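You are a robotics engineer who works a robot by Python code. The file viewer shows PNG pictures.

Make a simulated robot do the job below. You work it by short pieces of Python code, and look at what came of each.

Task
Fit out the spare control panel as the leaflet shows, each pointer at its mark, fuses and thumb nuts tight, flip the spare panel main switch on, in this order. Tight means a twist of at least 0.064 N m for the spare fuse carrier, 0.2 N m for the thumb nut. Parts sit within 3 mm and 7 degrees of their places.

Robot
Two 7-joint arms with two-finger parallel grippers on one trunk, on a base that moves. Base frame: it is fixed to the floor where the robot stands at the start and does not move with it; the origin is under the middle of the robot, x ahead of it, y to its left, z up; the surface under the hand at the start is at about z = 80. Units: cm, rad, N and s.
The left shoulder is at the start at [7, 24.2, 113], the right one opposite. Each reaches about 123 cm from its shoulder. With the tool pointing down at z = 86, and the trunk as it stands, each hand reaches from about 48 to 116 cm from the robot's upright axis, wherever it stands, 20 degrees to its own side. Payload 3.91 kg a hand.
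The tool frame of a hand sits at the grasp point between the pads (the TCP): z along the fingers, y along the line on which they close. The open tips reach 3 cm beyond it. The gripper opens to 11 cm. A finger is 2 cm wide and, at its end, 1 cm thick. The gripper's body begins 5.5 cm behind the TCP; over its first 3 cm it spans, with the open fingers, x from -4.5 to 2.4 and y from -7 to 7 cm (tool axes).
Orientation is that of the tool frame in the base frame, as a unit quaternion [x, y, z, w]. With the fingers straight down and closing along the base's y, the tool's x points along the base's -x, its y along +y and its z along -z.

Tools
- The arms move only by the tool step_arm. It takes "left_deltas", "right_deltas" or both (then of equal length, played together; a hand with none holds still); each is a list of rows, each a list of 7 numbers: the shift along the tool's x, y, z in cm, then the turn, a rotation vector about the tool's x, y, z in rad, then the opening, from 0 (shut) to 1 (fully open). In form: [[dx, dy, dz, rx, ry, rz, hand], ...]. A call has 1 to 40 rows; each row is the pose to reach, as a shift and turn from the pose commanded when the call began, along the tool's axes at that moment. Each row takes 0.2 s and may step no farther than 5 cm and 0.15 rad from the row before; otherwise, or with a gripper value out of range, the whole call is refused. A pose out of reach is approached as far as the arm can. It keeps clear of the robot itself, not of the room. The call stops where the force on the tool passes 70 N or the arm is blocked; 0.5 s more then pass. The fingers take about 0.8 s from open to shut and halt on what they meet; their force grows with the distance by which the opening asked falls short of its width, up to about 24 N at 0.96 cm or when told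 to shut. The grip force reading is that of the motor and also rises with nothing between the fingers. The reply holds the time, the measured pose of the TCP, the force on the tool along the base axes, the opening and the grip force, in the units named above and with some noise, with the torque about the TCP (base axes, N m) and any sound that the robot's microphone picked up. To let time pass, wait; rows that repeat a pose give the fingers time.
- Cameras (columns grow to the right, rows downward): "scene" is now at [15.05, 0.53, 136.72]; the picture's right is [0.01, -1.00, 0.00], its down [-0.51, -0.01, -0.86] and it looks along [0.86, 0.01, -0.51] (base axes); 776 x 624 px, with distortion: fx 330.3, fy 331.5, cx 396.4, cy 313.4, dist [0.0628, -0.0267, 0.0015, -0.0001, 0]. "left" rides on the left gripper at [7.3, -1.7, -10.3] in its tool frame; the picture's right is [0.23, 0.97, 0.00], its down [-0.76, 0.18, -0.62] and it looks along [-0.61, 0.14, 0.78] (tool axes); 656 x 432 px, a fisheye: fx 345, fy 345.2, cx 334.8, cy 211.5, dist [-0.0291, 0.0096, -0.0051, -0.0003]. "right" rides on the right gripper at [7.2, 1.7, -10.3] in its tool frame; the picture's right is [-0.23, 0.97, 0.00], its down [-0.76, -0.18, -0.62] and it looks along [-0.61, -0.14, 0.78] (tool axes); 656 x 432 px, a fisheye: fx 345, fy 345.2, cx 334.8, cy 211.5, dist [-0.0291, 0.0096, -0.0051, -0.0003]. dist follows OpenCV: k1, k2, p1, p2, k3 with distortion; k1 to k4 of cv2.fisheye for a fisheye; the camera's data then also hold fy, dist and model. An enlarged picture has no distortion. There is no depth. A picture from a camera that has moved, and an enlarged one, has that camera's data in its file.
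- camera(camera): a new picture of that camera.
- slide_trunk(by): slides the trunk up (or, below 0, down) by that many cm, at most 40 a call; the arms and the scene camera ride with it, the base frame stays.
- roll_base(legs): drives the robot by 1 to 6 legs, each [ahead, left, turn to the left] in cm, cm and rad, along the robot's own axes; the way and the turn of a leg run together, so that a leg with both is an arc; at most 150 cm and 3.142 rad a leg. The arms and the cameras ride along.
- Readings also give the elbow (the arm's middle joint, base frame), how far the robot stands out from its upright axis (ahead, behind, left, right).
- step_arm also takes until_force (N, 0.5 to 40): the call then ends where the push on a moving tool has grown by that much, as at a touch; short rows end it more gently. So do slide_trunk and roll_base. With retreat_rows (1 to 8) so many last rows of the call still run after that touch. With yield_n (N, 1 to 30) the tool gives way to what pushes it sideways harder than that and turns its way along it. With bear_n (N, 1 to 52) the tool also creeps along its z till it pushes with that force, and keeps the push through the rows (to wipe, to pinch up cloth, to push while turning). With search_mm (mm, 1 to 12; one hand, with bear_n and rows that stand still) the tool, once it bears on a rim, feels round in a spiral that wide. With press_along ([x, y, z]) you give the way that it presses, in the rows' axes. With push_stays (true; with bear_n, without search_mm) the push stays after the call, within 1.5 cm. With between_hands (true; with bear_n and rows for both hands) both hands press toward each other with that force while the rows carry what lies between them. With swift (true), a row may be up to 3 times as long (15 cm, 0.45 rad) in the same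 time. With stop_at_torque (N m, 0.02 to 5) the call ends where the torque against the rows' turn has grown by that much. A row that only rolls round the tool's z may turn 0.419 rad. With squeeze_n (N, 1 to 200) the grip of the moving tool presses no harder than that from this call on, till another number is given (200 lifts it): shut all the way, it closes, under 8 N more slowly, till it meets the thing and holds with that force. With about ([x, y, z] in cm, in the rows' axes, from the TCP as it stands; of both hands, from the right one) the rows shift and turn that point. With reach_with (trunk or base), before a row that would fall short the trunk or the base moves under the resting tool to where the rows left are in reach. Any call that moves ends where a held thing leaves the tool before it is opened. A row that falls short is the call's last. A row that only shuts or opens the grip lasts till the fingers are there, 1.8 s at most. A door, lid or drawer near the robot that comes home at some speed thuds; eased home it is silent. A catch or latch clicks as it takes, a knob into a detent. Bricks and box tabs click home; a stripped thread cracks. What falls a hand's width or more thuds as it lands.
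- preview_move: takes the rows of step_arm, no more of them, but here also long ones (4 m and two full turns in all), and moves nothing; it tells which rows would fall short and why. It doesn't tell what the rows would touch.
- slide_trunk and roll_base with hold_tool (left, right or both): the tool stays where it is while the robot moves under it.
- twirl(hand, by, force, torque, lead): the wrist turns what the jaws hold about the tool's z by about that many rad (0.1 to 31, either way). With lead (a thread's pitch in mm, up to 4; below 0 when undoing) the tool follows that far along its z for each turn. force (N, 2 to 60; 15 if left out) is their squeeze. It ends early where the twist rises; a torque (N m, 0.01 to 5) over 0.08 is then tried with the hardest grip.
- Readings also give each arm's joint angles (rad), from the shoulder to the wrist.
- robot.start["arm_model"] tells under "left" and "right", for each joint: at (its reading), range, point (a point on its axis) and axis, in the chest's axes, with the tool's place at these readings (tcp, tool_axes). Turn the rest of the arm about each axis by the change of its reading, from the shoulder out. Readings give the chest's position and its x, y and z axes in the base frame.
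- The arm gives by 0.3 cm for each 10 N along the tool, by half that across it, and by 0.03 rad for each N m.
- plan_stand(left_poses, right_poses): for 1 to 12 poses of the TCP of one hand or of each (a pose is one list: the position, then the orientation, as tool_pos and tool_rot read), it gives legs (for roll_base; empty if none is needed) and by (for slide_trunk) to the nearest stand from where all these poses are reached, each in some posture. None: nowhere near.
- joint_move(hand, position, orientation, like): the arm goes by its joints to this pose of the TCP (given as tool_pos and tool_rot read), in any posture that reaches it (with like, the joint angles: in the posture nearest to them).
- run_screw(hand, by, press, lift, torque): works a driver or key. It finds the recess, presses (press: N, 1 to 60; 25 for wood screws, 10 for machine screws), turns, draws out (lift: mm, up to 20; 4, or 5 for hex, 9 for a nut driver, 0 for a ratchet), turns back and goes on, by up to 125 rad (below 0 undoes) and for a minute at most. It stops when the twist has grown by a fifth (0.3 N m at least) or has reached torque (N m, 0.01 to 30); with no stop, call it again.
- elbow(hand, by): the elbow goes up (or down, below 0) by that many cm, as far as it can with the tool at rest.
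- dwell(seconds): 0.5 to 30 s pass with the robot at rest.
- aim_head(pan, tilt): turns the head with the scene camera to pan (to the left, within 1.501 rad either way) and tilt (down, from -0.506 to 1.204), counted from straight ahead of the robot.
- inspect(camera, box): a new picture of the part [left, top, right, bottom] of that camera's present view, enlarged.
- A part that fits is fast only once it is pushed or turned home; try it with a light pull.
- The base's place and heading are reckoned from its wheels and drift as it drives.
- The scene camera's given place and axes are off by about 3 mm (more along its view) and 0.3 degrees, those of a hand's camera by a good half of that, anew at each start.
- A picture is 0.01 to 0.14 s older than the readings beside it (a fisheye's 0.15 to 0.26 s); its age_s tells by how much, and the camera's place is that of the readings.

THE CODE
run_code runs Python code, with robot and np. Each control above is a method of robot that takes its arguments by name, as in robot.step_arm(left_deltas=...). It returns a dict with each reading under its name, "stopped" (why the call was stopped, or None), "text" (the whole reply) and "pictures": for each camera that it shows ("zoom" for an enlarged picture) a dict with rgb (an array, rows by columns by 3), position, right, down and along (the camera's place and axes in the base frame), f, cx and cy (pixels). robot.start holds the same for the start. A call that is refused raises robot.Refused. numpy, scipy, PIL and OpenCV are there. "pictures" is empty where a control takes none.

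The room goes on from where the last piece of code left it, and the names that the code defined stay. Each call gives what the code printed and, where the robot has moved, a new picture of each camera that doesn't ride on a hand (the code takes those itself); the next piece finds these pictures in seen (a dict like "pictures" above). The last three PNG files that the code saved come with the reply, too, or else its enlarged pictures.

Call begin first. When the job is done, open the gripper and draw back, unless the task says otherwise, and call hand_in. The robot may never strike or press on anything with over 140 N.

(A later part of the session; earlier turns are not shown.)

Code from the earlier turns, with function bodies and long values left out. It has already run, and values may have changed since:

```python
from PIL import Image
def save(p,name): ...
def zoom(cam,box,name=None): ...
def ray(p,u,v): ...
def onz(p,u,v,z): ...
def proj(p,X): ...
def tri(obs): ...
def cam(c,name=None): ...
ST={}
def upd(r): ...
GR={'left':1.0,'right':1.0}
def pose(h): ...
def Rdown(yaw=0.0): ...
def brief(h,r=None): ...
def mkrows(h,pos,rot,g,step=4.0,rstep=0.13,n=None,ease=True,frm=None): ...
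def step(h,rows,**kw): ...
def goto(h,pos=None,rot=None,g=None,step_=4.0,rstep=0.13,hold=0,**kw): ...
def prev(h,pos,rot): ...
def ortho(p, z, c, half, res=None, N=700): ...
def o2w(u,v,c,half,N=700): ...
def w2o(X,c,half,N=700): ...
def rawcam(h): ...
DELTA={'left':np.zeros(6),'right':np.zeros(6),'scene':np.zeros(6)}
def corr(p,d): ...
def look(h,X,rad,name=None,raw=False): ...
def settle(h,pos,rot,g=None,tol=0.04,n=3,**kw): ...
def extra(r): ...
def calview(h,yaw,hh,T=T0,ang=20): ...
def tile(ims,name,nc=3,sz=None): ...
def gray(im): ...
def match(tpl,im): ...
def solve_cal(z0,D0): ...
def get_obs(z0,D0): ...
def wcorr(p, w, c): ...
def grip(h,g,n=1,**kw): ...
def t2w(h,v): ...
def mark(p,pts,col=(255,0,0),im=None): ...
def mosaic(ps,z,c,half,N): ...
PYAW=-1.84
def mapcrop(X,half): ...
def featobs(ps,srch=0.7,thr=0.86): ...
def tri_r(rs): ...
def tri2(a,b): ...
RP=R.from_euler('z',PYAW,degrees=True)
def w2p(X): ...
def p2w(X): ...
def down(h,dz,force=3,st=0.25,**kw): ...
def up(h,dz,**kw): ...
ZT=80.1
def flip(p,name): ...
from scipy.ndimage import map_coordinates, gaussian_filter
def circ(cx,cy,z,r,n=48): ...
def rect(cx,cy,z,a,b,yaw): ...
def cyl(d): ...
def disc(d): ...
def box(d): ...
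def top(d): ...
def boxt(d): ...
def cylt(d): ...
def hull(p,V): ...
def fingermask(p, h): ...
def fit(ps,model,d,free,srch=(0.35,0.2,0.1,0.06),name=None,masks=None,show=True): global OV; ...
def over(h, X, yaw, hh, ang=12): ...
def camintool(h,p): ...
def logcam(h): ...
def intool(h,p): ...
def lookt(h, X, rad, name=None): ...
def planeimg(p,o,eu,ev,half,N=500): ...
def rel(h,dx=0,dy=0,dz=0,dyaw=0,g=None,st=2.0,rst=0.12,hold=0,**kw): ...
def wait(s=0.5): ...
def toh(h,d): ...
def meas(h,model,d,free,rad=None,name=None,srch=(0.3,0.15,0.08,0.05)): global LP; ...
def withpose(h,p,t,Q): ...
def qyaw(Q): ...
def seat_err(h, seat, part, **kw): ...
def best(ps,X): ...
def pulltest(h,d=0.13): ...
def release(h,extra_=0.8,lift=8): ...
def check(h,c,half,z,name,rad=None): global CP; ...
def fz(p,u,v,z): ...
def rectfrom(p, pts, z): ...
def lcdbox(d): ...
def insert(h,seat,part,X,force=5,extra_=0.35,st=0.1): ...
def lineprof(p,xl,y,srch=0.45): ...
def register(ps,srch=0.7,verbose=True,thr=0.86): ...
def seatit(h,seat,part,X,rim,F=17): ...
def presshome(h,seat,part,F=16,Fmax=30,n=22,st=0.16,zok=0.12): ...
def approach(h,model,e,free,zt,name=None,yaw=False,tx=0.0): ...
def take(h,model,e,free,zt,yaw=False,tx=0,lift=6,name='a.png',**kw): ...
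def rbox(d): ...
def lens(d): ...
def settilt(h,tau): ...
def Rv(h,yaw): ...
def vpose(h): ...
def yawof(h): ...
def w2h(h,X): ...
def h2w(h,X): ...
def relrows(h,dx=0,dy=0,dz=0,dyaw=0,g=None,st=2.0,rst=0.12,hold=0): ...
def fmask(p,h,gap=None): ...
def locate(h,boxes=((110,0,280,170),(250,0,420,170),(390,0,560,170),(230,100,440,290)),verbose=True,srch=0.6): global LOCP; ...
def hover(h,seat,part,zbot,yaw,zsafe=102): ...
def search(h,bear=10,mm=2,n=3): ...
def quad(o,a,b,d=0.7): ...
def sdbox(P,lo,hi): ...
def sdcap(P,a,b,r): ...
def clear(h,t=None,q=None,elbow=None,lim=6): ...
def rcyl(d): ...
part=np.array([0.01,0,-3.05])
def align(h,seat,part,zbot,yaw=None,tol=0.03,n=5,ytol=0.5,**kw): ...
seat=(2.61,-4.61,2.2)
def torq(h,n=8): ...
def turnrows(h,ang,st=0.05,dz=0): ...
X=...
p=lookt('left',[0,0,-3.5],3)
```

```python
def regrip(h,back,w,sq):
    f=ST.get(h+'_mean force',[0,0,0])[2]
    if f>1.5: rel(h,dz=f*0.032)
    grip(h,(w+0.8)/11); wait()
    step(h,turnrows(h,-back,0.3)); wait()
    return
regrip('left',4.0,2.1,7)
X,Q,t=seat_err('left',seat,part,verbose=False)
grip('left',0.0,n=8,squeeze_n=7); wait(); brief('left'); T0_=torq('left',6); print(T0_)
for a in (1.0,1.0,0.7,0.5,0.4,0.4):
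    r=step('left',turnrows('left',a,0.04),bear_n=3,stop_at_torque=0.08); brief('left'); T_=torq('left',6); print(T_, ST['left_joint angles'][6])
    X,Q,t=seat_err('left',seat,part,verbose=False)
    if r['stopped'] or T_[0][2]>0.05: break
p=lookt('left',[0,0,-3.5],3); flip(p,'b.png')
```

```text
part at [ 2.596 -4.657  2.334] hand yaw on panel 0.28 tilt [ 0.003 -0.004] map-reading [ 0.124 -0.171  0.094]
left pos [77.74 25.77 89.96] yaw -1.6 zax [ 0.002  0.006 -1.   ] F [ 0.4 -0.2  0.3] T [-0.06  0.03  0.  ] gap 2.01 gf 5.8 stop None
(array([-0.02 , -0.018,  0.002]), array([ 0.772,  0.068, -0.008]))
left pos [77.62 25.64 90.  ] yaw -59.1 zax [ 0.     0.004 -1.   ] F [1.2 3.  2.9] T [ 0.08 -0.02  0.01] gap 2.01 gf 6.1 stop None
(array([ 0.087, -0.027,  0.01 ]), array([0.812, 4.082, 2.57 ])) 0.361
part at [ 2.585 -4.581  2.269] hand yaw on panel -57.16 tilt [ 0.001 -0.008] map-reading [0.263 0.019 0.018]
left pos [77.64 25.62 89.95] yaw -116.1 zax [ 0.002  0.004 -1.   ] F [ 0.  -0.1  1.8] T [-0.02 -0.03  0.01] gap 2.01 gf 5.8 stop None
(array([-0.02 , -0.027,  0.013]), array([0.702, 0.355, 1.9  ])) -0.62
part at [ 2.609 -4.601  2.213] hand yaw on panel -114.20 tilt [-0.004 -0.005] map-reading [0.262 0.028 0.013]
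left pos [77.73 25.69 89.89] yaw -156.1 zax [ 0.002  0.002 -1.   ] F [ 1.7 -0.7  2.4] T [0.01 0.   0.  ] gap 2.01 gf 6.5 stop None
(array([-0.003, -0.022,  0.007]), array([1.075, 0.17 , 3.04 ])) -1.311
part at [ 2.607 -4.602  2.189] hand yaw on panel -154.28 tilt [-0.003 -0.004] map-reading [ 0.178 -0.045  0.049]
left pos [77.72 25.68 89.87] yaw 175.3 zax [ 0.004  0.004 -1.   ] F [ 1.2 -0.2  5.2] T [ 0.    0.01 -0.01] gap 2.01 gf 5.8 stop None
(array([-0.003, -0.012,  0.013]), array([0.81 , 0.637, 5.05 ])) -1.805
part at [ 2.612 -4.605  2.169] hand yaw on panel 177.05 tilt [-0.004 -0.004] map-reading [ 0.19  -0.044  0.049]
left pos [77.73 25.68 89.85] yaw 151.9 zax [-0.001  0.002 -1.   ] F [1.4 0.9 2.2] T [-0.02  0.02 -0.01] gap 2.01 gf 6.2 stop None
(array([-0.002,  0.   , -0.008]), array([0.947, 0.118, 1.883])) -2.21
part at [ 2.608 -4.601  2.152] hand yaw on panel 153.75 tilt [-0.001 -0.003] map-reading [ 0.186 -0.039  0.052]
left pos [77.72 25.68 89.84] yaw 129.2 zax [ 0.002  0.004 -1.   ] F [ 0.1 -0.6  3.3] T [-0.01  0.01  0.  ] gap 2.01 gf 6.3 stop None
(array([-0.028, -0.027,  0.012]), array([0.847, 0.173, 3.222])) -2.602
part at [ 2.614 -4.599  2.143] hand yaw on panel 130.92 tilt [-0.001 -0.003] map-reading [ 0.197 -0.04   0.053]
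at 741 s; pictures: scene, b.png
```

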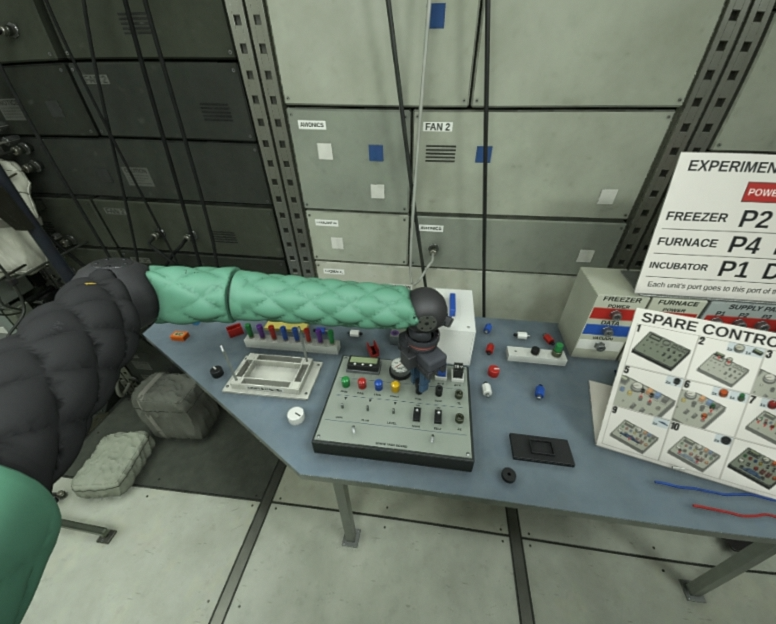

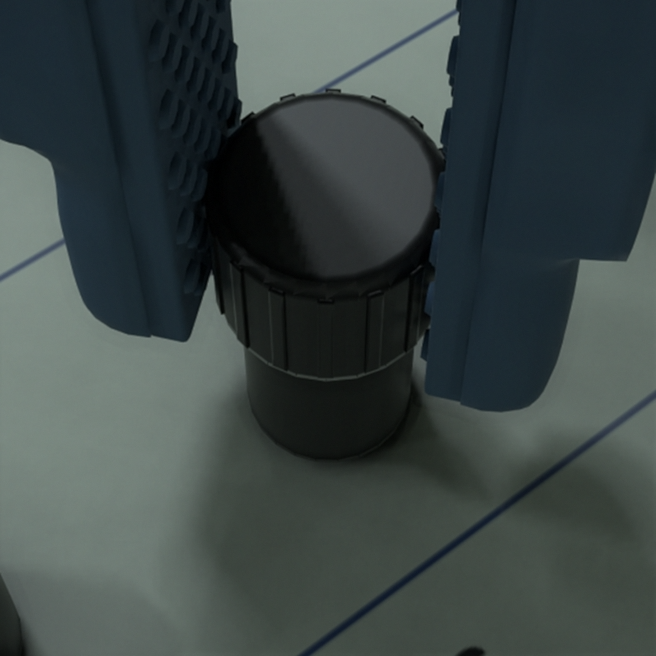

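```python
regrip('left',4.0,2.1,7)
X,Q,t=seat_err('left',seat,part,verbose=False)
grip('left',0.0,n=8,squeeze_n=7); wait(); brief('left'); T0_=torq('left',6); print(T0_)
p0=lookt('left',[0,0,-3],2)
for a in (0.4,0.4,0.4,0.5,0.5,0.5,0.6):
    r=step('left',turnrows('left',a,0.03),bear_n=2,stop_at_torque=0.08); brief('left'); T_=torq('left',6); print(T_, ST['left_joint angles'][6])
    X,Q,t=seat_err('left',seat,part,verbose=False)
    if r['stopped'] or T_[0][2]>0.05: break
p=lookt('left',[0,0,-3],2); tile([np.clip(q['rgb'][::-1,::-1]*1.8,0,255).astype(np.uint8) for q in(p0,p)],'b.png',nc=2)
```

```text
part at [ 2.549 -4.613  2.133] hand yaw on panel 0.13 tilt [ 0.005 -0.006] map-reading [ 0.163 -0.084  0.023]
left pos [77.72 25.72 89.86] yaw -1.7 zax [ 0.004  0.004 -1.   ] F [ 2.2 -0.4  0.3] T [ 0.   -0.04 -0.01] gap 1.99 gf 5.7 stop None
(array([ 0.022, -0.047,  0.   ]), array([ 2.503, -0.78 ,  0.082]))
left pos [77.72 25.73 89.84] yaw -24.4 zax [-0.001  0.004 -1.   ] F [ 0.2 -0.4  1.7] T [-0.04 -0.07 -0.01] gap 1.99 gf 5.8 stop None
(array([-0.022, -0.042,  0.003]), array([0.675, 0.142, 1.823])) 0.932
part at [ 2.584 -4.6    2.112] hand yaw on panel -22.57 tilt [ 0.002 -0.005] map-reading [ 0.162 -0.083  0.022]
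left pos [77.72 25.75 89.82] yaw -47.3 zax [-0.003  0.003 -1.   ] F [0.7 0.3 1. ] T [-0.02 -0.04 -0.02] gap 1.99 gf 5.6 stop None
(array([-0.025, -0.027, -0.01 ]), array([0.855, 0.163, 1.99 ])) 0.539
part at [ 2.584 -4.59   2.098] hand yaw on panel -45.58 tilt [ 0.001 -0.005] map-reading [ 0.162 -0.091  0.028]
left pos [77.81 25.76 89.75] yaw -70.2 zax [-0.002  0.001 -1.   ] F [ 0.2 -0.3  2.5] T [ 0.04 -0.06  0.04] gap 1.99 gf 5.8 stop None
(array([ 0.04 , -0.03 ,  0.015]), array([0.752, 0.108, 1.875])) 0.148
part at [ 2.599 -4.598  2.073] hand yaw on panel -68.39 tilt [ 0.002 -0.003] map-reading [ 0.093 -0.1    0.073]
left pos [77.88 25.73 89.71] yaw -98.8 zax [ 0.002  0.007 -1.   ] F [0.8 0.9 1.8] T [ 0.   -0.04  0.06] gap 2.03 gf 6.2 stop None
(array([-0.013, -0.007,  0.003]), array([0.823, 0.538, 1.845])) -0.34
part at [ 2.606 -4.601  1.994] hand yaw on panel -97.04 tilt [-0.002 -0.007] map-reading [ 0.023 -0.088  0.034]
  >> ['stopped in row 3 (left hand): the torque grew by the amount asked; the commanded pose is now the measured one']
left pos [77.89 25.74 89.69] yaw -103.2 zax [ 0.001  0.006 -1.   ] F [ 0.7 -1.7  0.8] T [-0.09 -0.05  0.03] gap 2.01 gf 5.9 stop stopped in row 3 (left hand): the torque grew by the amount asked; the commanded pose is now the measured one
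(array([-0.012, -0.027,  0.012]), array([ 0.743, -0.21 , -0.027])) -0.415
part at [ 2.608 -4.594  1.976] hand yaw on panel -101.36 tilt [-0.001 -0.005] map-reading [ 0.019 -0.083  0.036]
at 785 s; pictures: scene, b.png
```

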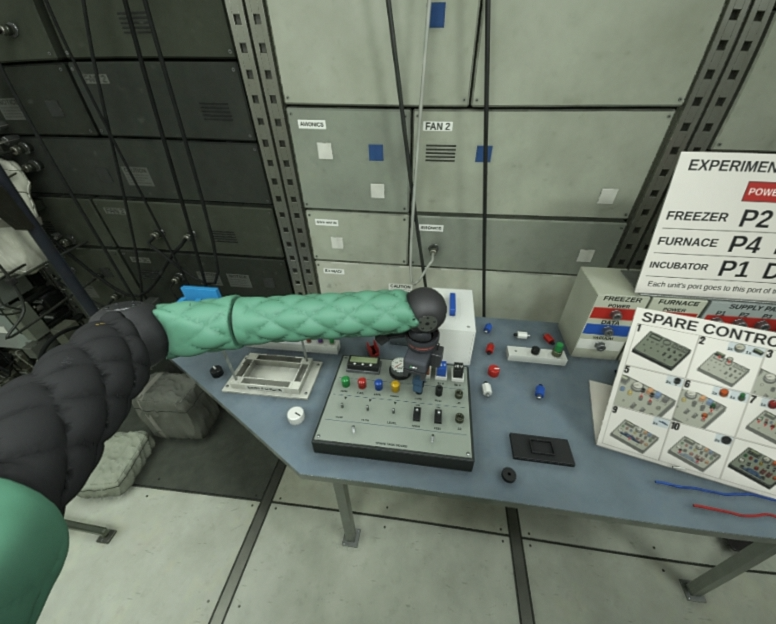

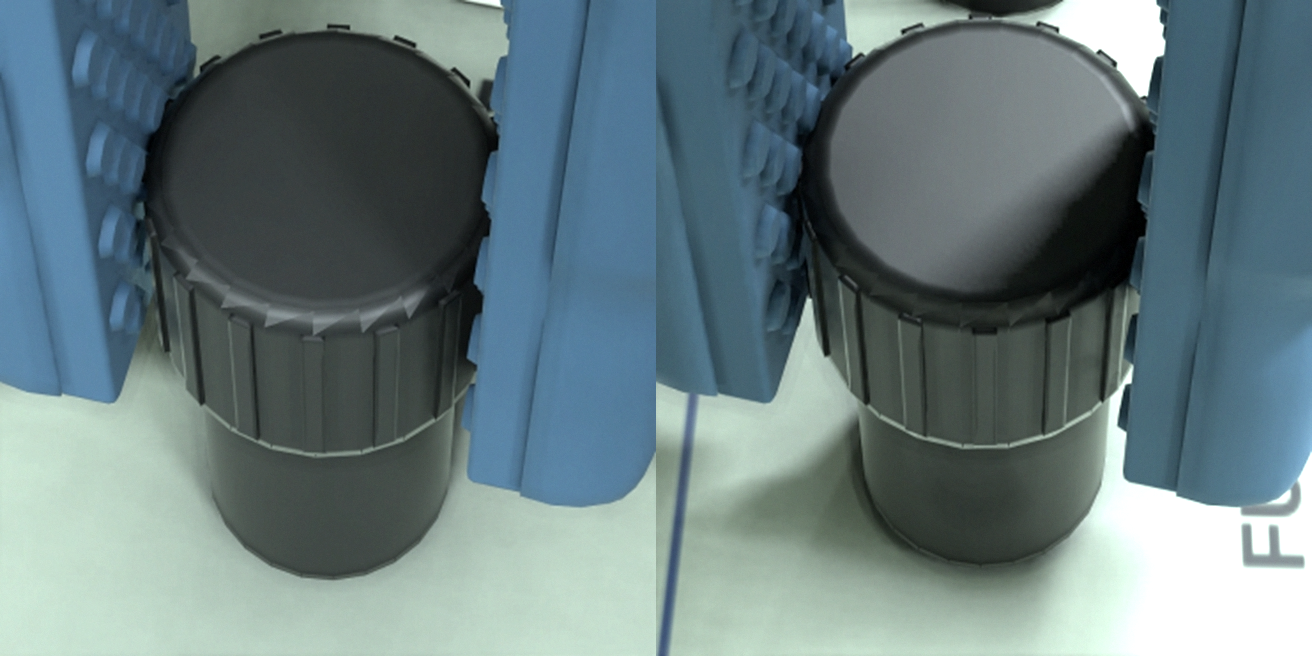

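```python
def ribs(h,name=None):
    p=lookt(h,[0,0,-2.6],1.7); return np.clip(p['rgb'][::-1,::-1]*1.8,0,255).astype(np.uint8)
grip('left',0.0,n=4,squeeze_n=11); wait(); brief('left'); print(torq('left',8))
ims=[ribs('left')]
for i in range(5):
    r=step('left',turnrows('left',0.04,0.01),stop_at_torque=0.13); brief('left'); T_=torq('left',6); print(T_)
    ims.append(ribs('left'))
    if r['stopped'] or T_[0][2]>0.095: break
tile(ims,'b.png',nc=3,sz=440)
```

```text
left pos [77.89 25.74 89.69] yaw -103.2 zax [ 0.001  0.006 -1.   ] F [ 0.3 -0.5  0.1] T [-0.02 -0.04 -0.04] gap 2.0 gf 9.9 stop None
(array([-0.025, -0.036,  0.014]), array([0.642, 0.014, 0.034]))
left pos [77.88 25.74 89.69] yaw -105.1 zax [ 0.002  0.001 -1.   ] F [-0.2  1.   0. ] T [-0.04 -0.07  0.1 ] gap 2.0 gf 9.0 stop None
(array([-0.065, -0.057,  0.012]), array([0.568, 0.118, 0.05 ]))
left pos [77.88 25.75 89.7 ] yaw -107.4 zax [ 0.003 -0.    -1.   ] F [ 0.8 -0.1 -0.2] T [-0.04 -0.06  0.06] gap 2.0 gf 9.3 stop None
(array([-0.005, -0.005,  0.042]), array([ 0.693, -0.078, -0.052]))
left pos [77.88 25.75 89.7 ] yaw -109.5 zax [ 0.004  0.001 -1.   ] F [ 0.5  0.6 -0.5] T [-0.06 -0.08  0.1 ] gap 2.0 gf 9.5 stop None
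(array([-0.023, -0.012,  0.055]), array([0.608, 0.235, 0.005]))
left pos [77.88 25.75 89.7 ] yaw -112.2 zax [ 0.004  0.001 -1.   ] F [-0.1  0.7  2.1] T [-0.06 -0.01  0.12] gap 2.0 gf 9.3 stop None
(array([-0.037, -0.018,  0.045]), array([0.898, 0.177, 2.155]))
left pos [77.89 25.75 89.7 ] yaw -114.2 zax [ 0.003 -0.001 -1.   ] F [ 0.4  0.1 -0.5] T [ 0.01 -0.08  0.11] gap 2.0 gf 8.4 stop None
(array([-0.025, -0.038,  0.092]), array([0.672, 0.003, 0.002]))
at 813 s; pictures: scene, b.png
```

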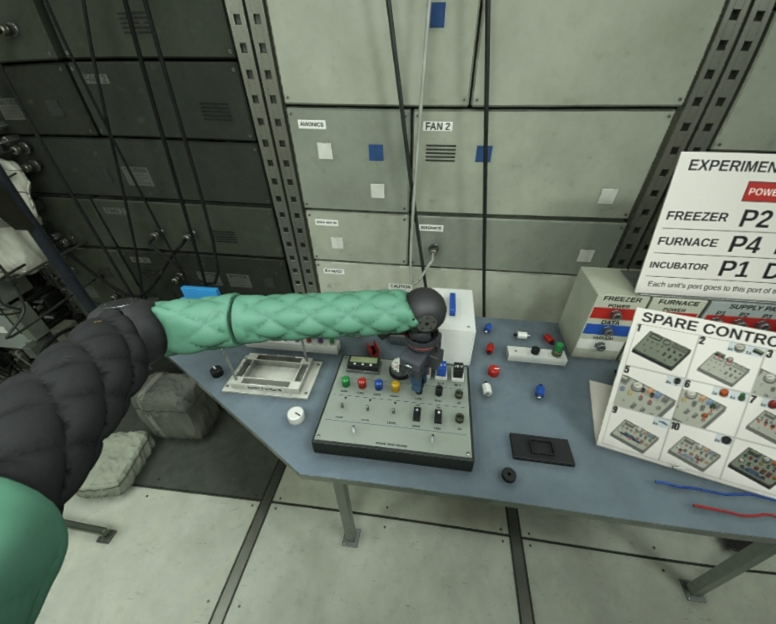

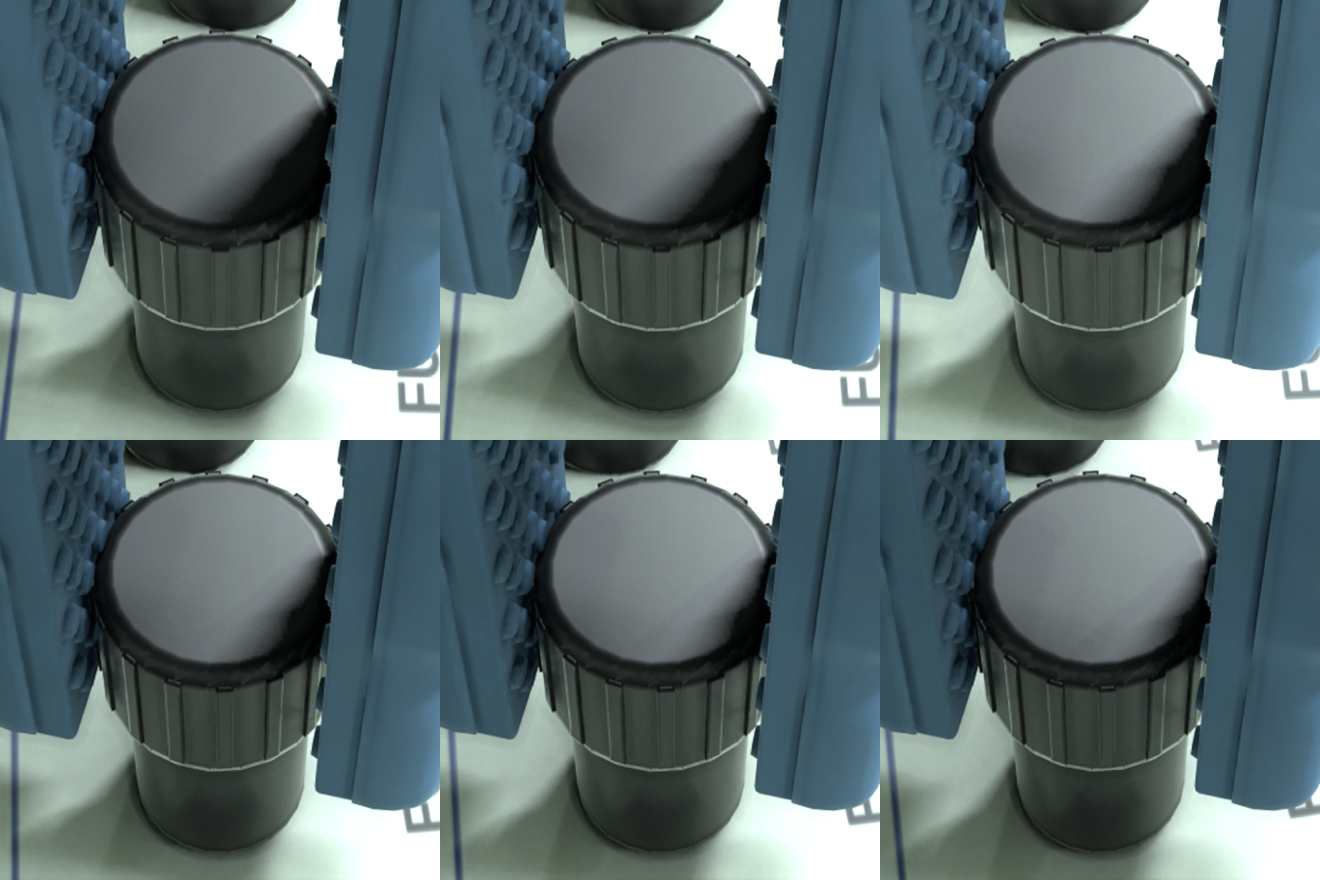

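```python
grip('left',2.9/11,squeeze_n=200); wait(); rel('left',dz=2,st=0.5); rel('left',dz=13)
goto('left',[86,12,106],Rv('left',-60),g=3.3/11)
df=dict(x=96.4,y=-5.3,z=82.31,r=1.06,h=1.6)
print(clear('left',[96.4,-5.3,85.3],Rv('left',-70),[72,42,113]))
goto('left',[df['x'],df['y'],98],Rv('left',-70)); goto('left',[df['x'],df['y'],88.5],Rv('left',-70),until_force=8); wait(); brief('left'); print(clear('left'),ST['left_elbow'])
e=meas('left',rcyl,toh('left',df),['x','y'],rad=2.4,name='a.png'); cam('left','b.png')
```

```text
[(5.4, 'freezer', 'forearm'), (5.5, 'rack', 'body'), (5.6, 'freezer', 'wrist')]
left pos [96.59 -5.59 88.53] yaw -69.8 zax [ 0.003  0.    -1.   ] F [0.7 0.1 0.2] T [-0.02  0.04  0.01] gap 3.3 gf 0.1 stop None
[] [70.51, 37.87, 111.51]
fit {'x': -0.37, 'y': -0.208, 'z': np.float64(-6.22), 'r': 1.06, 'h': 1.6} n 120 med 0.009 inl 0.90
at 826 s; pictures: scene, a.png, b.png
```

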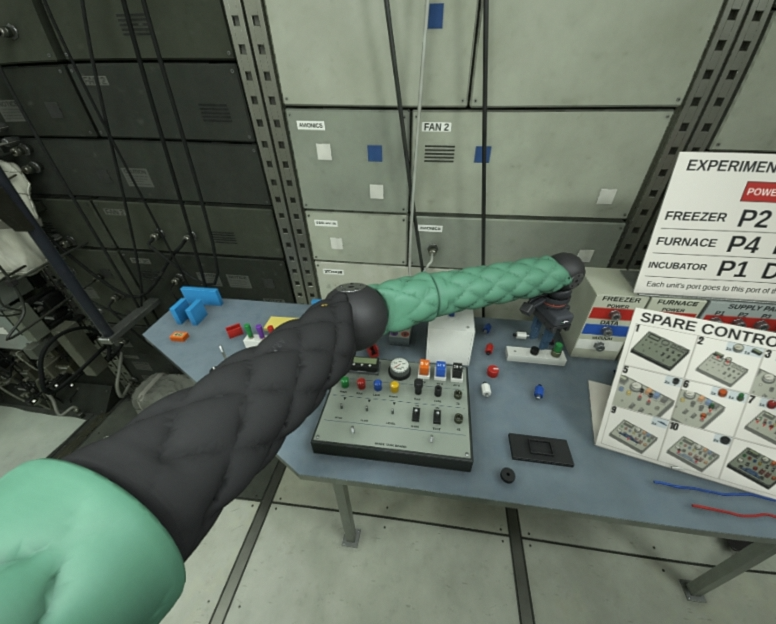

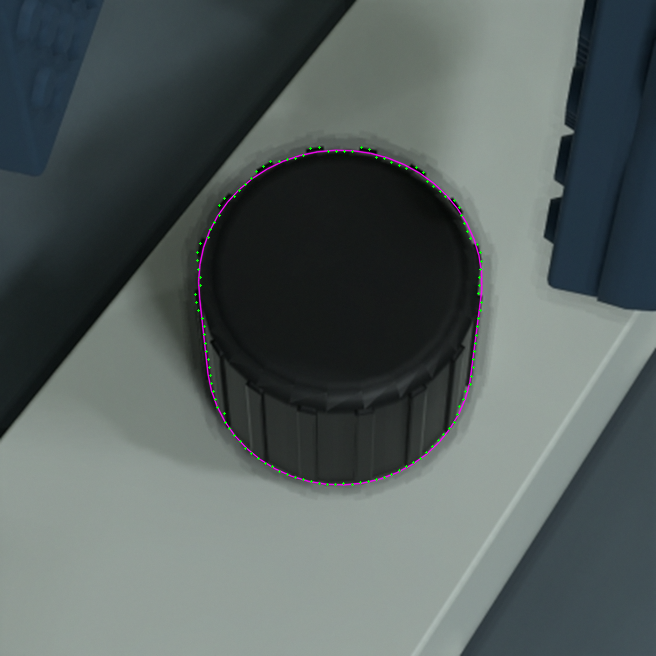

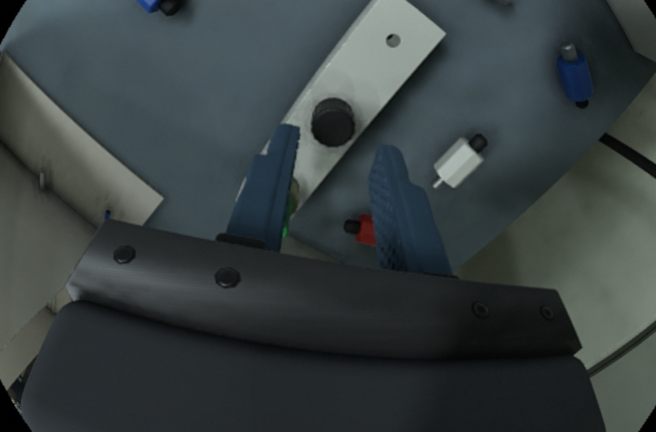

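```python
import inspect as _ins
def align(h,seat,part,zbot,yaw=None,tol=0.045,n=5,ytol=0.5,**kw):
    for i in range(n+1):
        X,Q,t=seat_err(h,seat,part,verbose=(i==0),**kw)
        d=RP.apply([seat[0]-X[0],seat[1]-X[1],zbot-X[2]]); dyaw=0 if yaw is None else (yaw+PYAW-qyaw(Q)+180)%360-180
        m=np.hypot(d[0],d[1])
        if i==n or (m<tol and abs(d[2])<0.25 and abs(dyaw)<ytol): break
        if m>0.8: print('too far'); return None
        if abs(dyaw)<ytol: dyaw=0
        d=Q.inv().apply(d); d[:2]*=max(m-0.04,0.4*m)/m
        if abs(d[2])<0.3:
            a=relrows(h,d[0],d[1],d[2]+0.4,dyaw,st=1.0); b=relrows(h,*d,dyaw,st=5)[-1]
            step(h,a+[a[-1],b,b])
        else: rel(h,*d,dyaw,st=1.0,hold=1)
        wait()
    return X
e=approach('left',rcyl,e,['x','y'],-3.12); brief('left'); print(clear('left'))
grip('left',0.0); wait(); brief('left')
r=rel('left',dz=3,st=0.25,until_force=10); brief('left'); assert not r['stopped']
rel('left',dz=5); wait()
e=meas('left',rcyl,dict(e,y=0),['x','y'],rad=2.4,srch=(0.12,0.06),name='a.png')
part=np.array([e['x']-0.01,0,e['z']]); seat=(2.61,-9.21,2.2)
goto('left',[95,-2,104],Rv('left',-60)); goto('left',[80,18,105],Rv('left',-20))
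hover('left',seat,part,6.2,0,zsafe=102); print(ST['left_elbow'],clear('left'))
X=align('left',seat,part,4.6)
r=rel('left',dz=-(X[2]-2.2+0.1),st=0.1,until_force=4); brief('left')
X,Q,t=seat_err('left',seat,part)
p=lookt('left',[0,0,-3.5],3); flip(p,'b.png')
```

```text
fit {'x': 0.004, 'y': 0.052, 'z': np.float64(-3.185), 'r': 1.06, 'h': 1.6} n 120 med 0.008 inl 0.88
left pos [96.17 -5.27 85.56] yaw -69.8 zax [ 0.003  0.    -1.   ] F [-0.3  0.2  0. ] T [-0.01 -0.01  0.02] gap 3.3 gf 0.1 stop None
[(5.6, 'freezer', 'forearm'), (5.8, 'freezer', 'wrist'), (5.8, 'rack', 'body')]
left pos [96.17 -5.29 85.53] yaw -69.8 zax [ 0.001  0.002 -1.   ] F [ 0.   0.9 -0.1] T [-0.01  0.01  0.01] gap 1.98 gf 24.3 stop None
left pos [96.26 -5.36 88.45] yaw -69.8 zax [ 0.001  0.002 -1.   ] F [-1.   0.  -0.9] T [ 0.   -0.02  0.03] gap 1.98 gf 24.3 stop None
fit {'x': 0.014, 'y': -0.001, 'z': np.float64(-3.185), 'r': 1.06, 'h': 1.6} n 59 med 0.006 inl 0.98
left pos [77.76 20.84 93.89] yaw -1.8 zax [ 0.  0. -1.] F [ 0.1 -0.4 -0.2] T [0.04 0.02 0.01] gap 1.98 gf 24.1 stop None
[66.81, 70.16, 110.7] []
reg ['28V', 'FAIL', 'FUSE1', 'FUSE2', 'J1', 'LEVEL', 'LINK', 'MAIN', 'ON1', 'ON2', 'POWER', 't2', 't3'] 0 lamps 33 line pts; w [-0.052  0.118 -0.031] [0.0031, 0.0013, 0.0] med res 0.22
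part at [ 2.664 -9.306  6.12 ] hand yaw on panel 0.01 tilt [ 0.001 -0.003] map-reading [0.054 0.1   0.115]
part at [ 2.745 -9.216  4.662] hand yaw on panel 0.02 tilt [ 0.001 -0.003] map-reading [ 0.138 -0.021  0.146]
part at [ 2.607 -9.227  4.603] hand yaw on panel 0.01 tilt [ 0.001 -0.003] map-reading [ 0.21  -0.118  0.168]
  >> ["stopped in row 22 (left hand): the force on the tool changed by as much as was asked; the commanded pose now lies on the row's line, as far along as the tool got"]
left pos [77.52 21.06 90.14] yaw -1.8 zax [-0.002  0.002 -1.   ] F [ 0.9  0.3 -0.8] T [ 0.    0.   -0.02] gap 1.98 gf 23.5 stop stopped in row 22 (left hand): the force on the tool changed by as much as was asked; the commanded pose now lies on the row's line, as far along as the tool got
reg ['28V', 'FUSE1', 'FUSE2', 'J1', 'LINK', 'ON1', 'ON2', 'POWER', 't3'] 0 lamps 21 line pts; w [0.101 0.004 0.102] [0.0019, -0.0002, 0.0] med res 0.14
part at [ 2.589 -9.213  2.512] hand yaw on panel 0.01 tilt [ 0.002 -0.004] map-reading [ 0.223 -0.026  0.256]
at 851 s; pictures: scene, a.png, b.png
```

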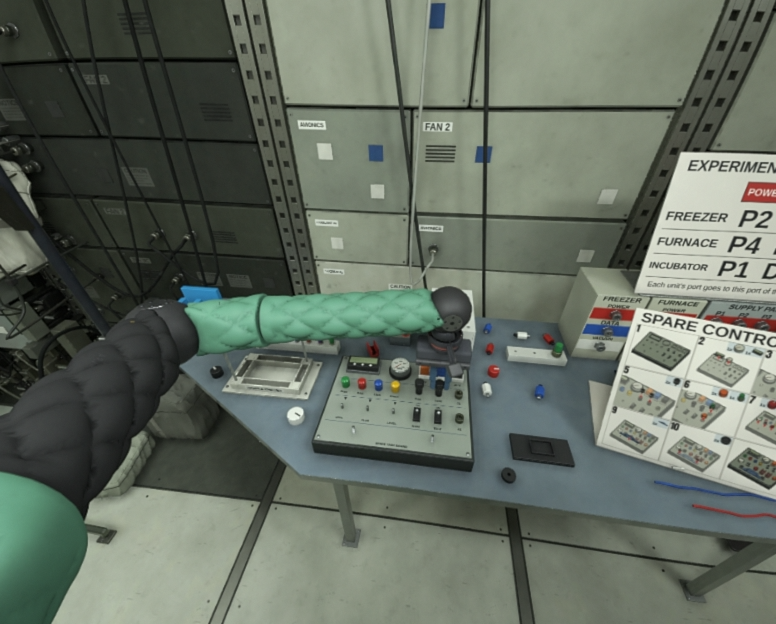

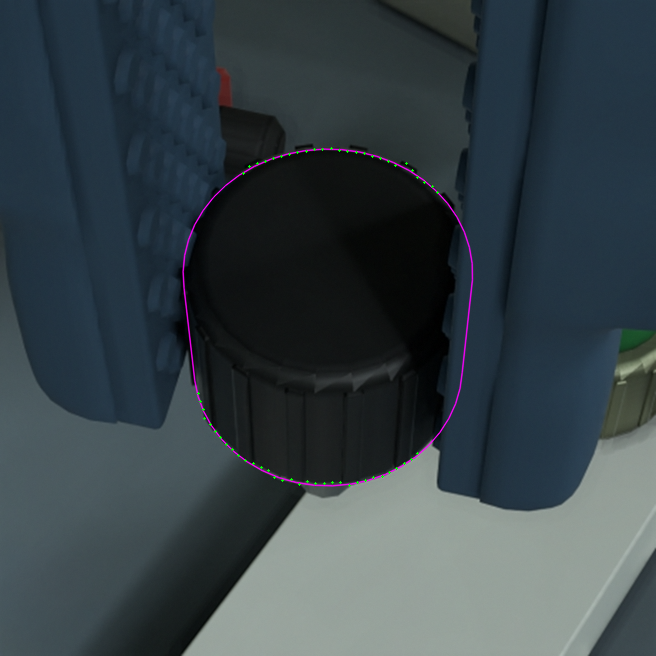

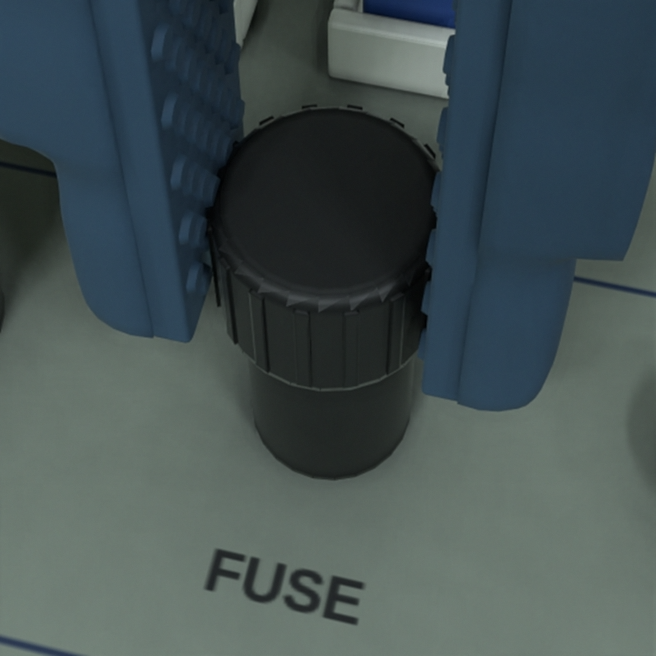

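```python
grip('left',0.0,n=3,squeeze_n=8)
done=False; tot=0
for stroke in range(3):
    for a in ((2.0,2.0) if stroke<2 else (0.5,)*7):
        r=step('left',turnrows('left',a,0.05 if stroke<2 else 0.03),bear_n=2.5 if stroke==0 else 2,stop_at_torque=0.075); brief('left'); tot+=a
        tz=ST['left_wrist_torque'][2]; wait(); X,Q,t=seat_err('left',seat,part,verbose=False)
        if r['stopped']: done=True; break
    if done or stroke==2: break
    regrip('left',4.0,2.1,8); grip('left',0.0,n=8,squeeze_n=8); wait()
print(tot,done,ST['left_joint angles'])
Image.fromarray(ribs('left')).save('b.png')
```

```text
left pos [77.61 21.04 90.31] yaw -116.2 zax [ 0.002  0.004 -1.   ] F [ 0.8 -0.6  3. ] T [-0.06 -0.09 -0.01] gap 1.96 gf 8.0 stop None
part at [ 2.603 -9.217  2.409] hand yaw on panel -114.37 tilt [-0.002 -0.004] map-reading [ 0.142 -0.009 -0.016]
left pos [77.65 21.06 90.06] yaw 129.1 zax [ 0.001  0.002 -1.   ] F [0.1 1.  2.8] T [ 0.09 -0.02  0.01] gap 1.96 gf 8.2 stop None
part at [ 2.607 -9.201  2.322] hand yaw on panel 130.87 tilt [ 0.003 -0.005] map-reading [ 0.123 -0.012  0.146]
left pos [77.65 21.08 89.99] yaw -116.2 zax [-0.001  0.002 -1.   ] F [-3.4  0.1  1.8] T [0.   0.02 0.02] gap 2.03 gf 7.0 stop None
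part at [ 2.584 -9.271  2.187] hand yaw on panel -114.32 tilt [ 0.002 -0.001] map-reading [ 0.094 -0.093  0.082]
left pos [77.62 21.06 89.95] yaw 129.4 zax [-0.007  0.003 -1.   ] F [0.3 0.2 1.4] T [-0.02  0.04  0.01] gap 2.03 gf 6.5 stop None
part at [ 2.586 -9.187  2.097] hand yaw on panel 131.23 tilt [ 0.006 -0.002] map-reading [0.141 0.002 0.032]
left pos [77.63 20.96 89.85] yaw -30.4 zax [-0.004  0.001 -1.   ] F [0.7 0.3 2.6] T [ 0.   -0.05  0.03] gap 2.03 gf 6.2 stop None
part at [ 2.582 -9.208  2.046] hand yaw on panel -28.56 tilt [ 0.004 -0.003] map-reading [0.115 0.084 0.081]
left pos [77.64 20.96 89.83] yaw -59.0 zax [-0.002  0.004 -1.   ] F [2.2 2.8 2.9] T [ 0.13 -0.05 -0.02] gap 2.03 gf 6.3 stop None
part at [ 2.585 -9.197  2.023] hand yaw on panel -57.07 tilt [ 0.005 -0.006] map-reading [0.112 0.085 0.077]
left pos [77.67 21.13 89.85] yaw -87.4 zax [-0.003  0.006 -1.   ] F [1.5 0.8 2.4] T [0.05 0.   0.04] gap 2.0 gf 6.6 stop None
part at [ 2.602 -9.219  1.977] hand yaw on panel -85.59 tilt [ 0.004 -0.007] map-reading [ 0.096 -0.108  0.011]
left pos [77.79 21.19 89.69] yaw -116.0 zax [-0.005  0.004 -1.   ] F [1.  0.7 2.6] T [0.05 0.01 0.07] gap 2.05 gf 6.7 stop None
part at [ 2.602 -9.207  1.89 ] hand yaw on panel -114.30 tilt [ 0.004 -0.003] map-reading [-0.022 -0.145  0.085]
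left pos [77.7  21.12 89.59] yaw -144.5 zax [-0.002  0.006 -1.   ] F [-0.2  0.   1.9] T [-0.01 -0.02  0.13] gap 2.02 gf 6.5 stop None
part at [ 2.582 -9.224  1.807] hand yaw on panel -142.75 tilt [ 0.003 -0.006] map-reading [ 0.045 -0.101  0.101]
  >> ['stopped in row 3 (left hand): the torque grew by the amount asked; the commanded pose is now the measured one']
left pos [77.68 21.11 89.57] yaw -147.8 zax [-0.005  0.003 -1.   ] F [ 0.2 -0.2  0.3] T [-0.01  0.03 -0.07] gap 2.02 gf 6.8 stop stopped in row 3 (left hand): the torque grew by the amount asked; the commanded pose is now the measured one
part at [ 2.561 -9.237  1.791] hand yaw on panel -146.09 tilt [ 0.004 -0.003] map-reading [ 0.048 -0.094  0.105]
11.0 True [1.265, 0.468, -1.534, 1.906, 1.279, -1.562, -1.148]
at 934 s; pictures: scene, b.png
```

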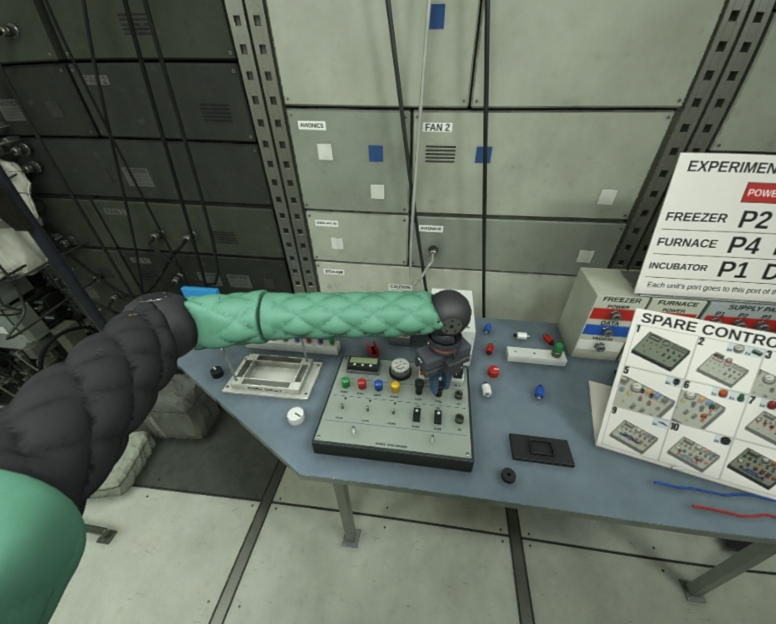

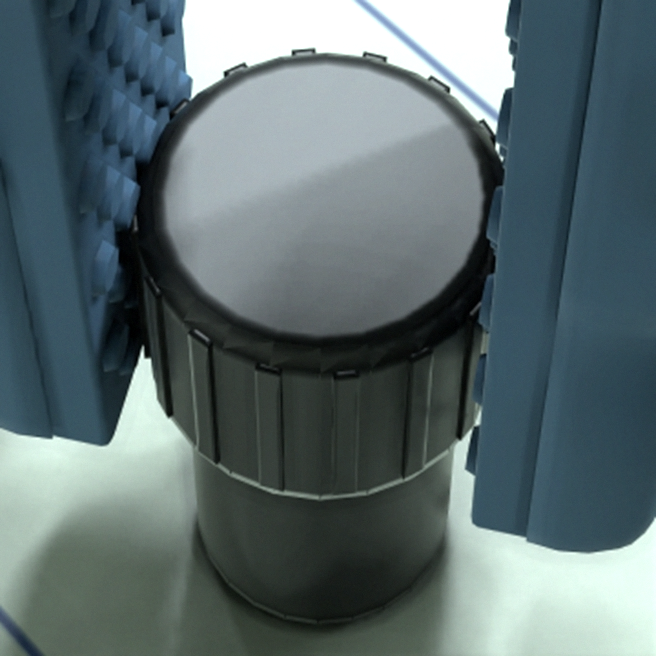

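```python
def ribprof(h,r,z,cx=0,rad=None):
    p=lookt(h,[cx,0,z],rad or r*1.6); sy=1 if h=='left' else -1; th=np.radians(np.arange(-45,45.1,0.25)+180+13*sy); out=0
    for dz in(-0.2,-0.1,0,0.1,0.2):
        uv=proj(p,np.stack([cx+r*np.cos(th),r*np.sin(th),np.full(len(th),z+dz)],1)); out=out+map_coordinates(p['rgb'].astype(float).mean(2),[uv[:,1],uv[:,0]],order=1)
    out=np.log(out+5); return out-gaussian_filter(out,12)
def ribshift(a,b,m=36):
    c=[np.dot(a[m:-m],b[m+k:len(b)-m+k]) for k in range(-m,m+1)]; return (int(np.argmax(c))-m)*0.25
def finaltwist(h,sq,target,guard,r_,z_,n=8,a=0.04):
    grip(h,0.0,n=4,squeeze_n=sq); wait(); brief(h); print('rest',torq(h,6)[0]); pr_=ribprof(h,r_,z_)
    for i in range(n):
        r=step(h,turnrows(h,a,0.01),stop_at_torque=guard); t1=ST[h+'_wrist_torque'][2]; Ts=[wait()[h+'_wrist_torque'][2] for k in range(5)]; p2=ribprof(h,r_,z_)
        print('yaw %.1f'%yawof(h),'end',t1,Ts,'mean %.3f'%np.mean(Ts),'slip deg',ribshift(pr_,p2),'gf',ST[h+'_gripper_force'],ST[h+'_mean force']); pr_=p2
        if r['stopped'] or np.mean(Ts)>target: break
finaltwist('left',11,0.085,0.13,1.08,-2.2)
Image.fromarray(ribs('left')).save('b.png')
```

```text
left pos [77.68 21.11 89.57] yaw -148.0 zax [-0.005  0.003 -1.   ] F [1.4 0.1 0.3] T [-0.02 -0.05  0.02] gap 1.99 gf 9.2 stop None
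rest [-0.023 -0.025  0.008]
yaw -149.9 end 0.14 [0.11, 0.13, 0.11, 0.11, 0.1] mean 0.112 slip deg 0.0 gf 9.0 [0.43, 0.23, -0.05]
at 943 s; pictures: scene, b.png
```

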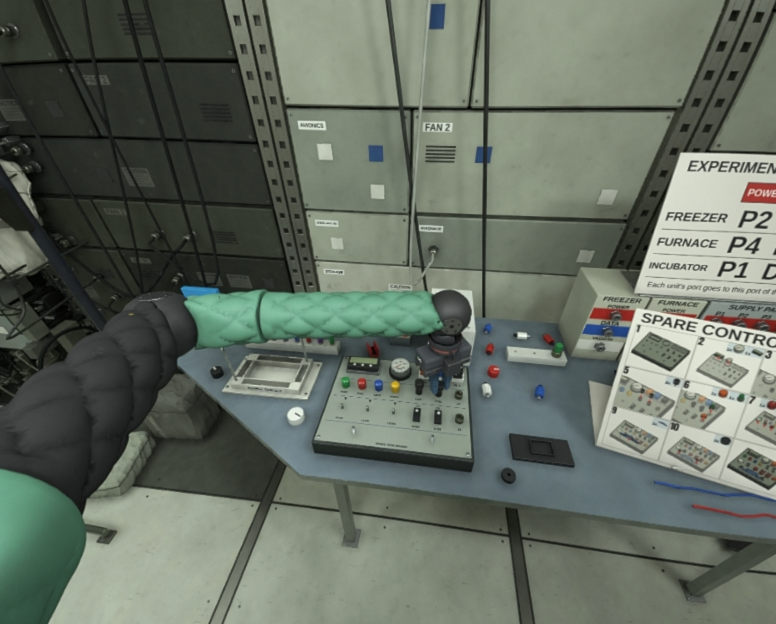

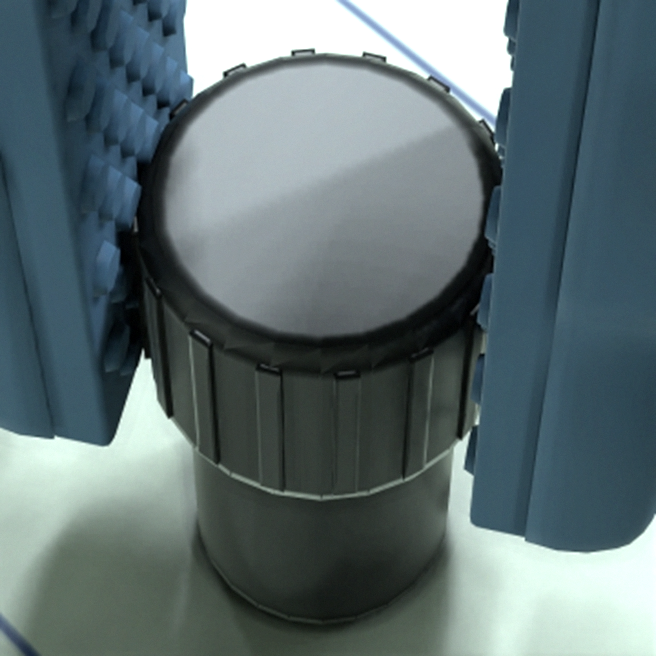

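```python
grip('left',2.9/11,squeeze_n=200); wait(); rel('left',dz=2,st=0.5); rel('left',dz=9)
goto('left',[76,18,100],Rv('left',-75),g=6/11); goto('left',[76,17,97],Rv('left',0)); wait()
ims=[check('left',(2.6,-13.8),1.6,1.2,None),check('left',(-3.8,-13.8),1.6,1.2,None)]; tile([np.clip(i*1.5,0,255).astype(np.uint8) for i in ims],'a.png',nc=2)
goto('left',[80,22,106],Rv('left',0)); goto('left',[100,40,106],Rv('left',0),g=4.2/11); over('left',[109,43.2,81.8],0,17,ang=20); brief('left'); print(clear('left'),ST['left_elbow'])
O1=look('left',[109.3,43.2,81],3); flip(O1,'b.png'); pd=corr(cam('left','c.png'),DELTA['left'])
```

```text
left pos [106.31  43.42  98.78] yaw -0.1 zax [ 0.002 -0.    -1.   ] F [-0.2  0.4 -1. ] T [ 0.01  0.01 -0.03] gap 4.19 gf 0.1 stop None
[] [66.23, 74.6, 115.98]
at 958 s; pictures: scene, a.png, b.png, c.png
```

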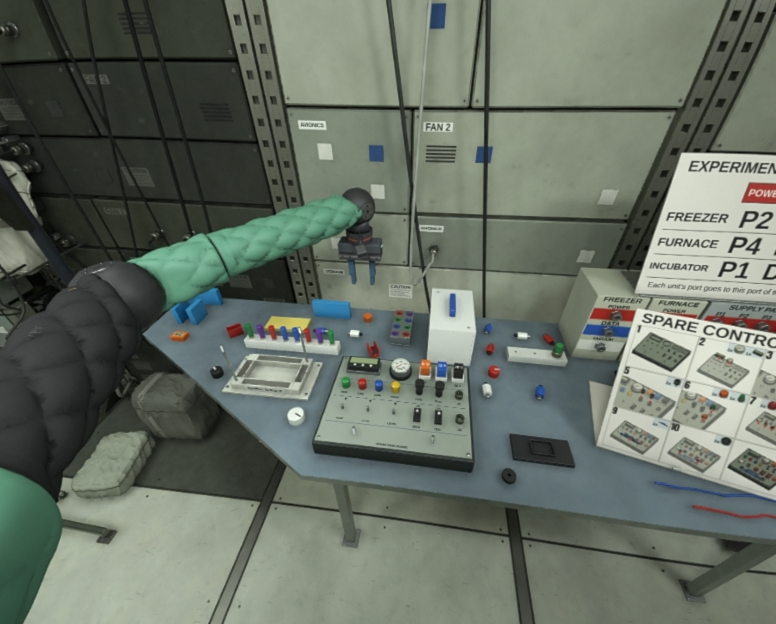

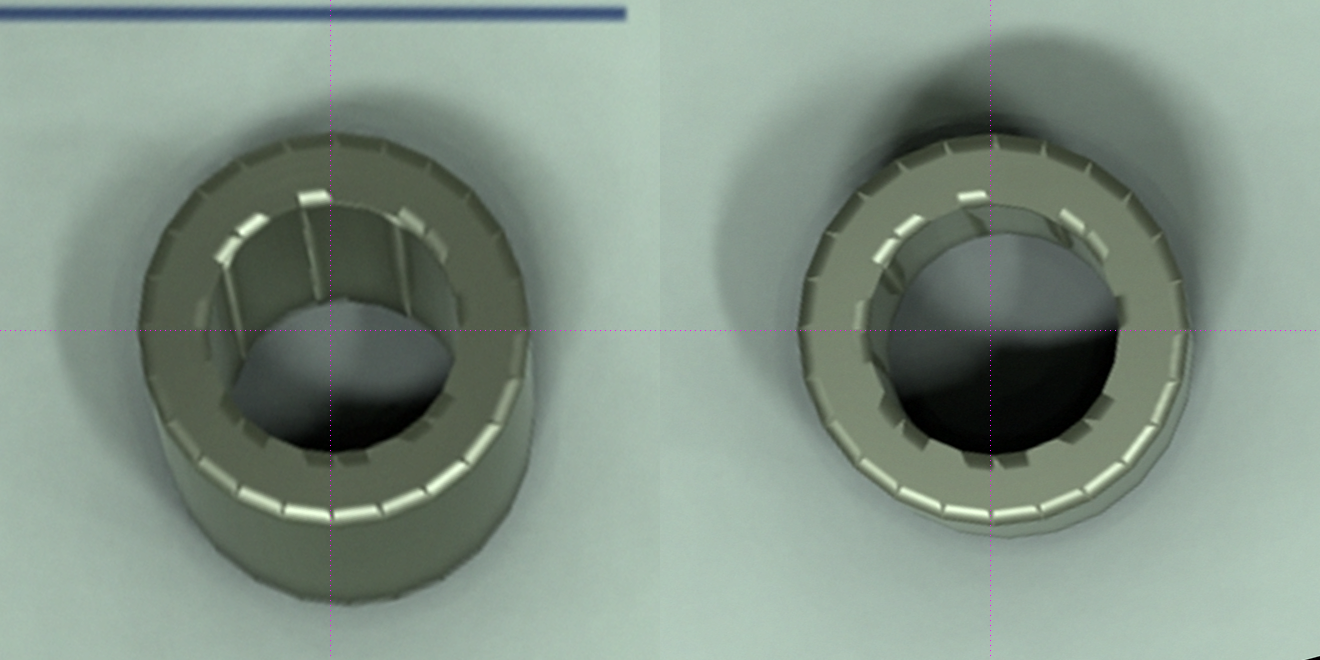

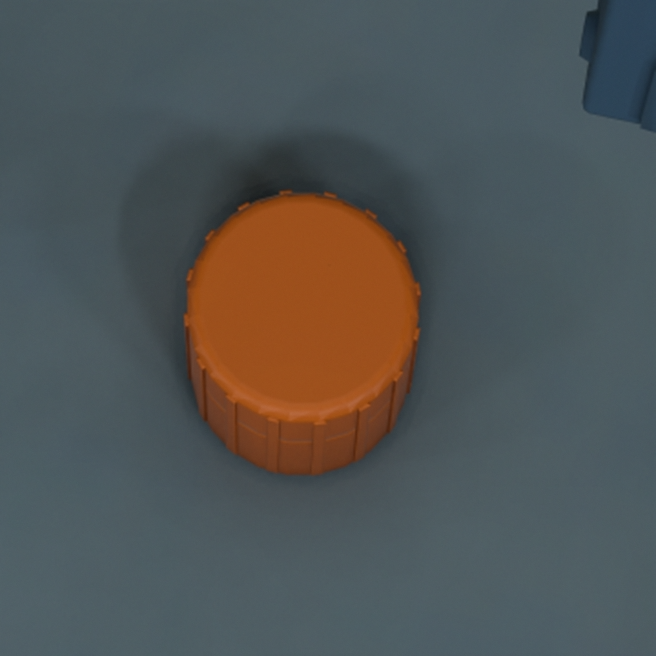

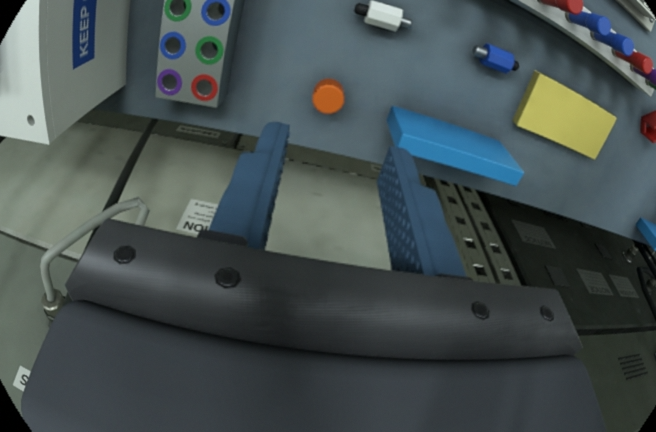

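```python
b0=onz(pd,393,106,ZT); print(b0)
s=seen['scene']; o,dv=ray(s,352,302); print('pack top',o+dv*(b0[0]-o[0])/dv[0])
c=fz(O1,302,305,81.9); dc=fit(O1,rcyl,dict(x=c[0],y=c[1],z=ZT,r=1.3,h=1.8),['x','y','r','h'],srch=(0.25,0.1,0.05))
goto('left',[dc['x'],dc['y'],88.3],Rv('left',0),g=3.8/11,until_force=8); wait(); brief('left'); print(clear('left'),ST['left_elbow'])
e=meas('left',rcyl,toh('left',dc),['x','y','r','h'],rad=2.6,name='a.png',srch=(0.2,0.1,0.05))
```

```text
[108.889  49.278  80.1  ]
pack top [108.889  47.621  87.443]
fit {'x': 109.011, 'y': 43.407, 'z': 80.1, 'r': 1.325, 'h': 1.853} n 119 med 0.007 inl 0.95
left pos [108.97  43.17  88.29] yaw 0.2 zax [-0.002  0.002 -1.   ] F [ 0.9 -0.5  0. ] T [-0.03 -0.04  0.  ] gap 3.82 gf 0.1 stop None
[] [66.75, 71.15, 111.58]
fit {'x': -0.115, 'y': 0.067, 'z': np.float64(-8.19), 'r': 1.325, 'h': 1.877} n 120 med 0.005 inl 0.92
at 963 s; pictures: scene, a.png
```

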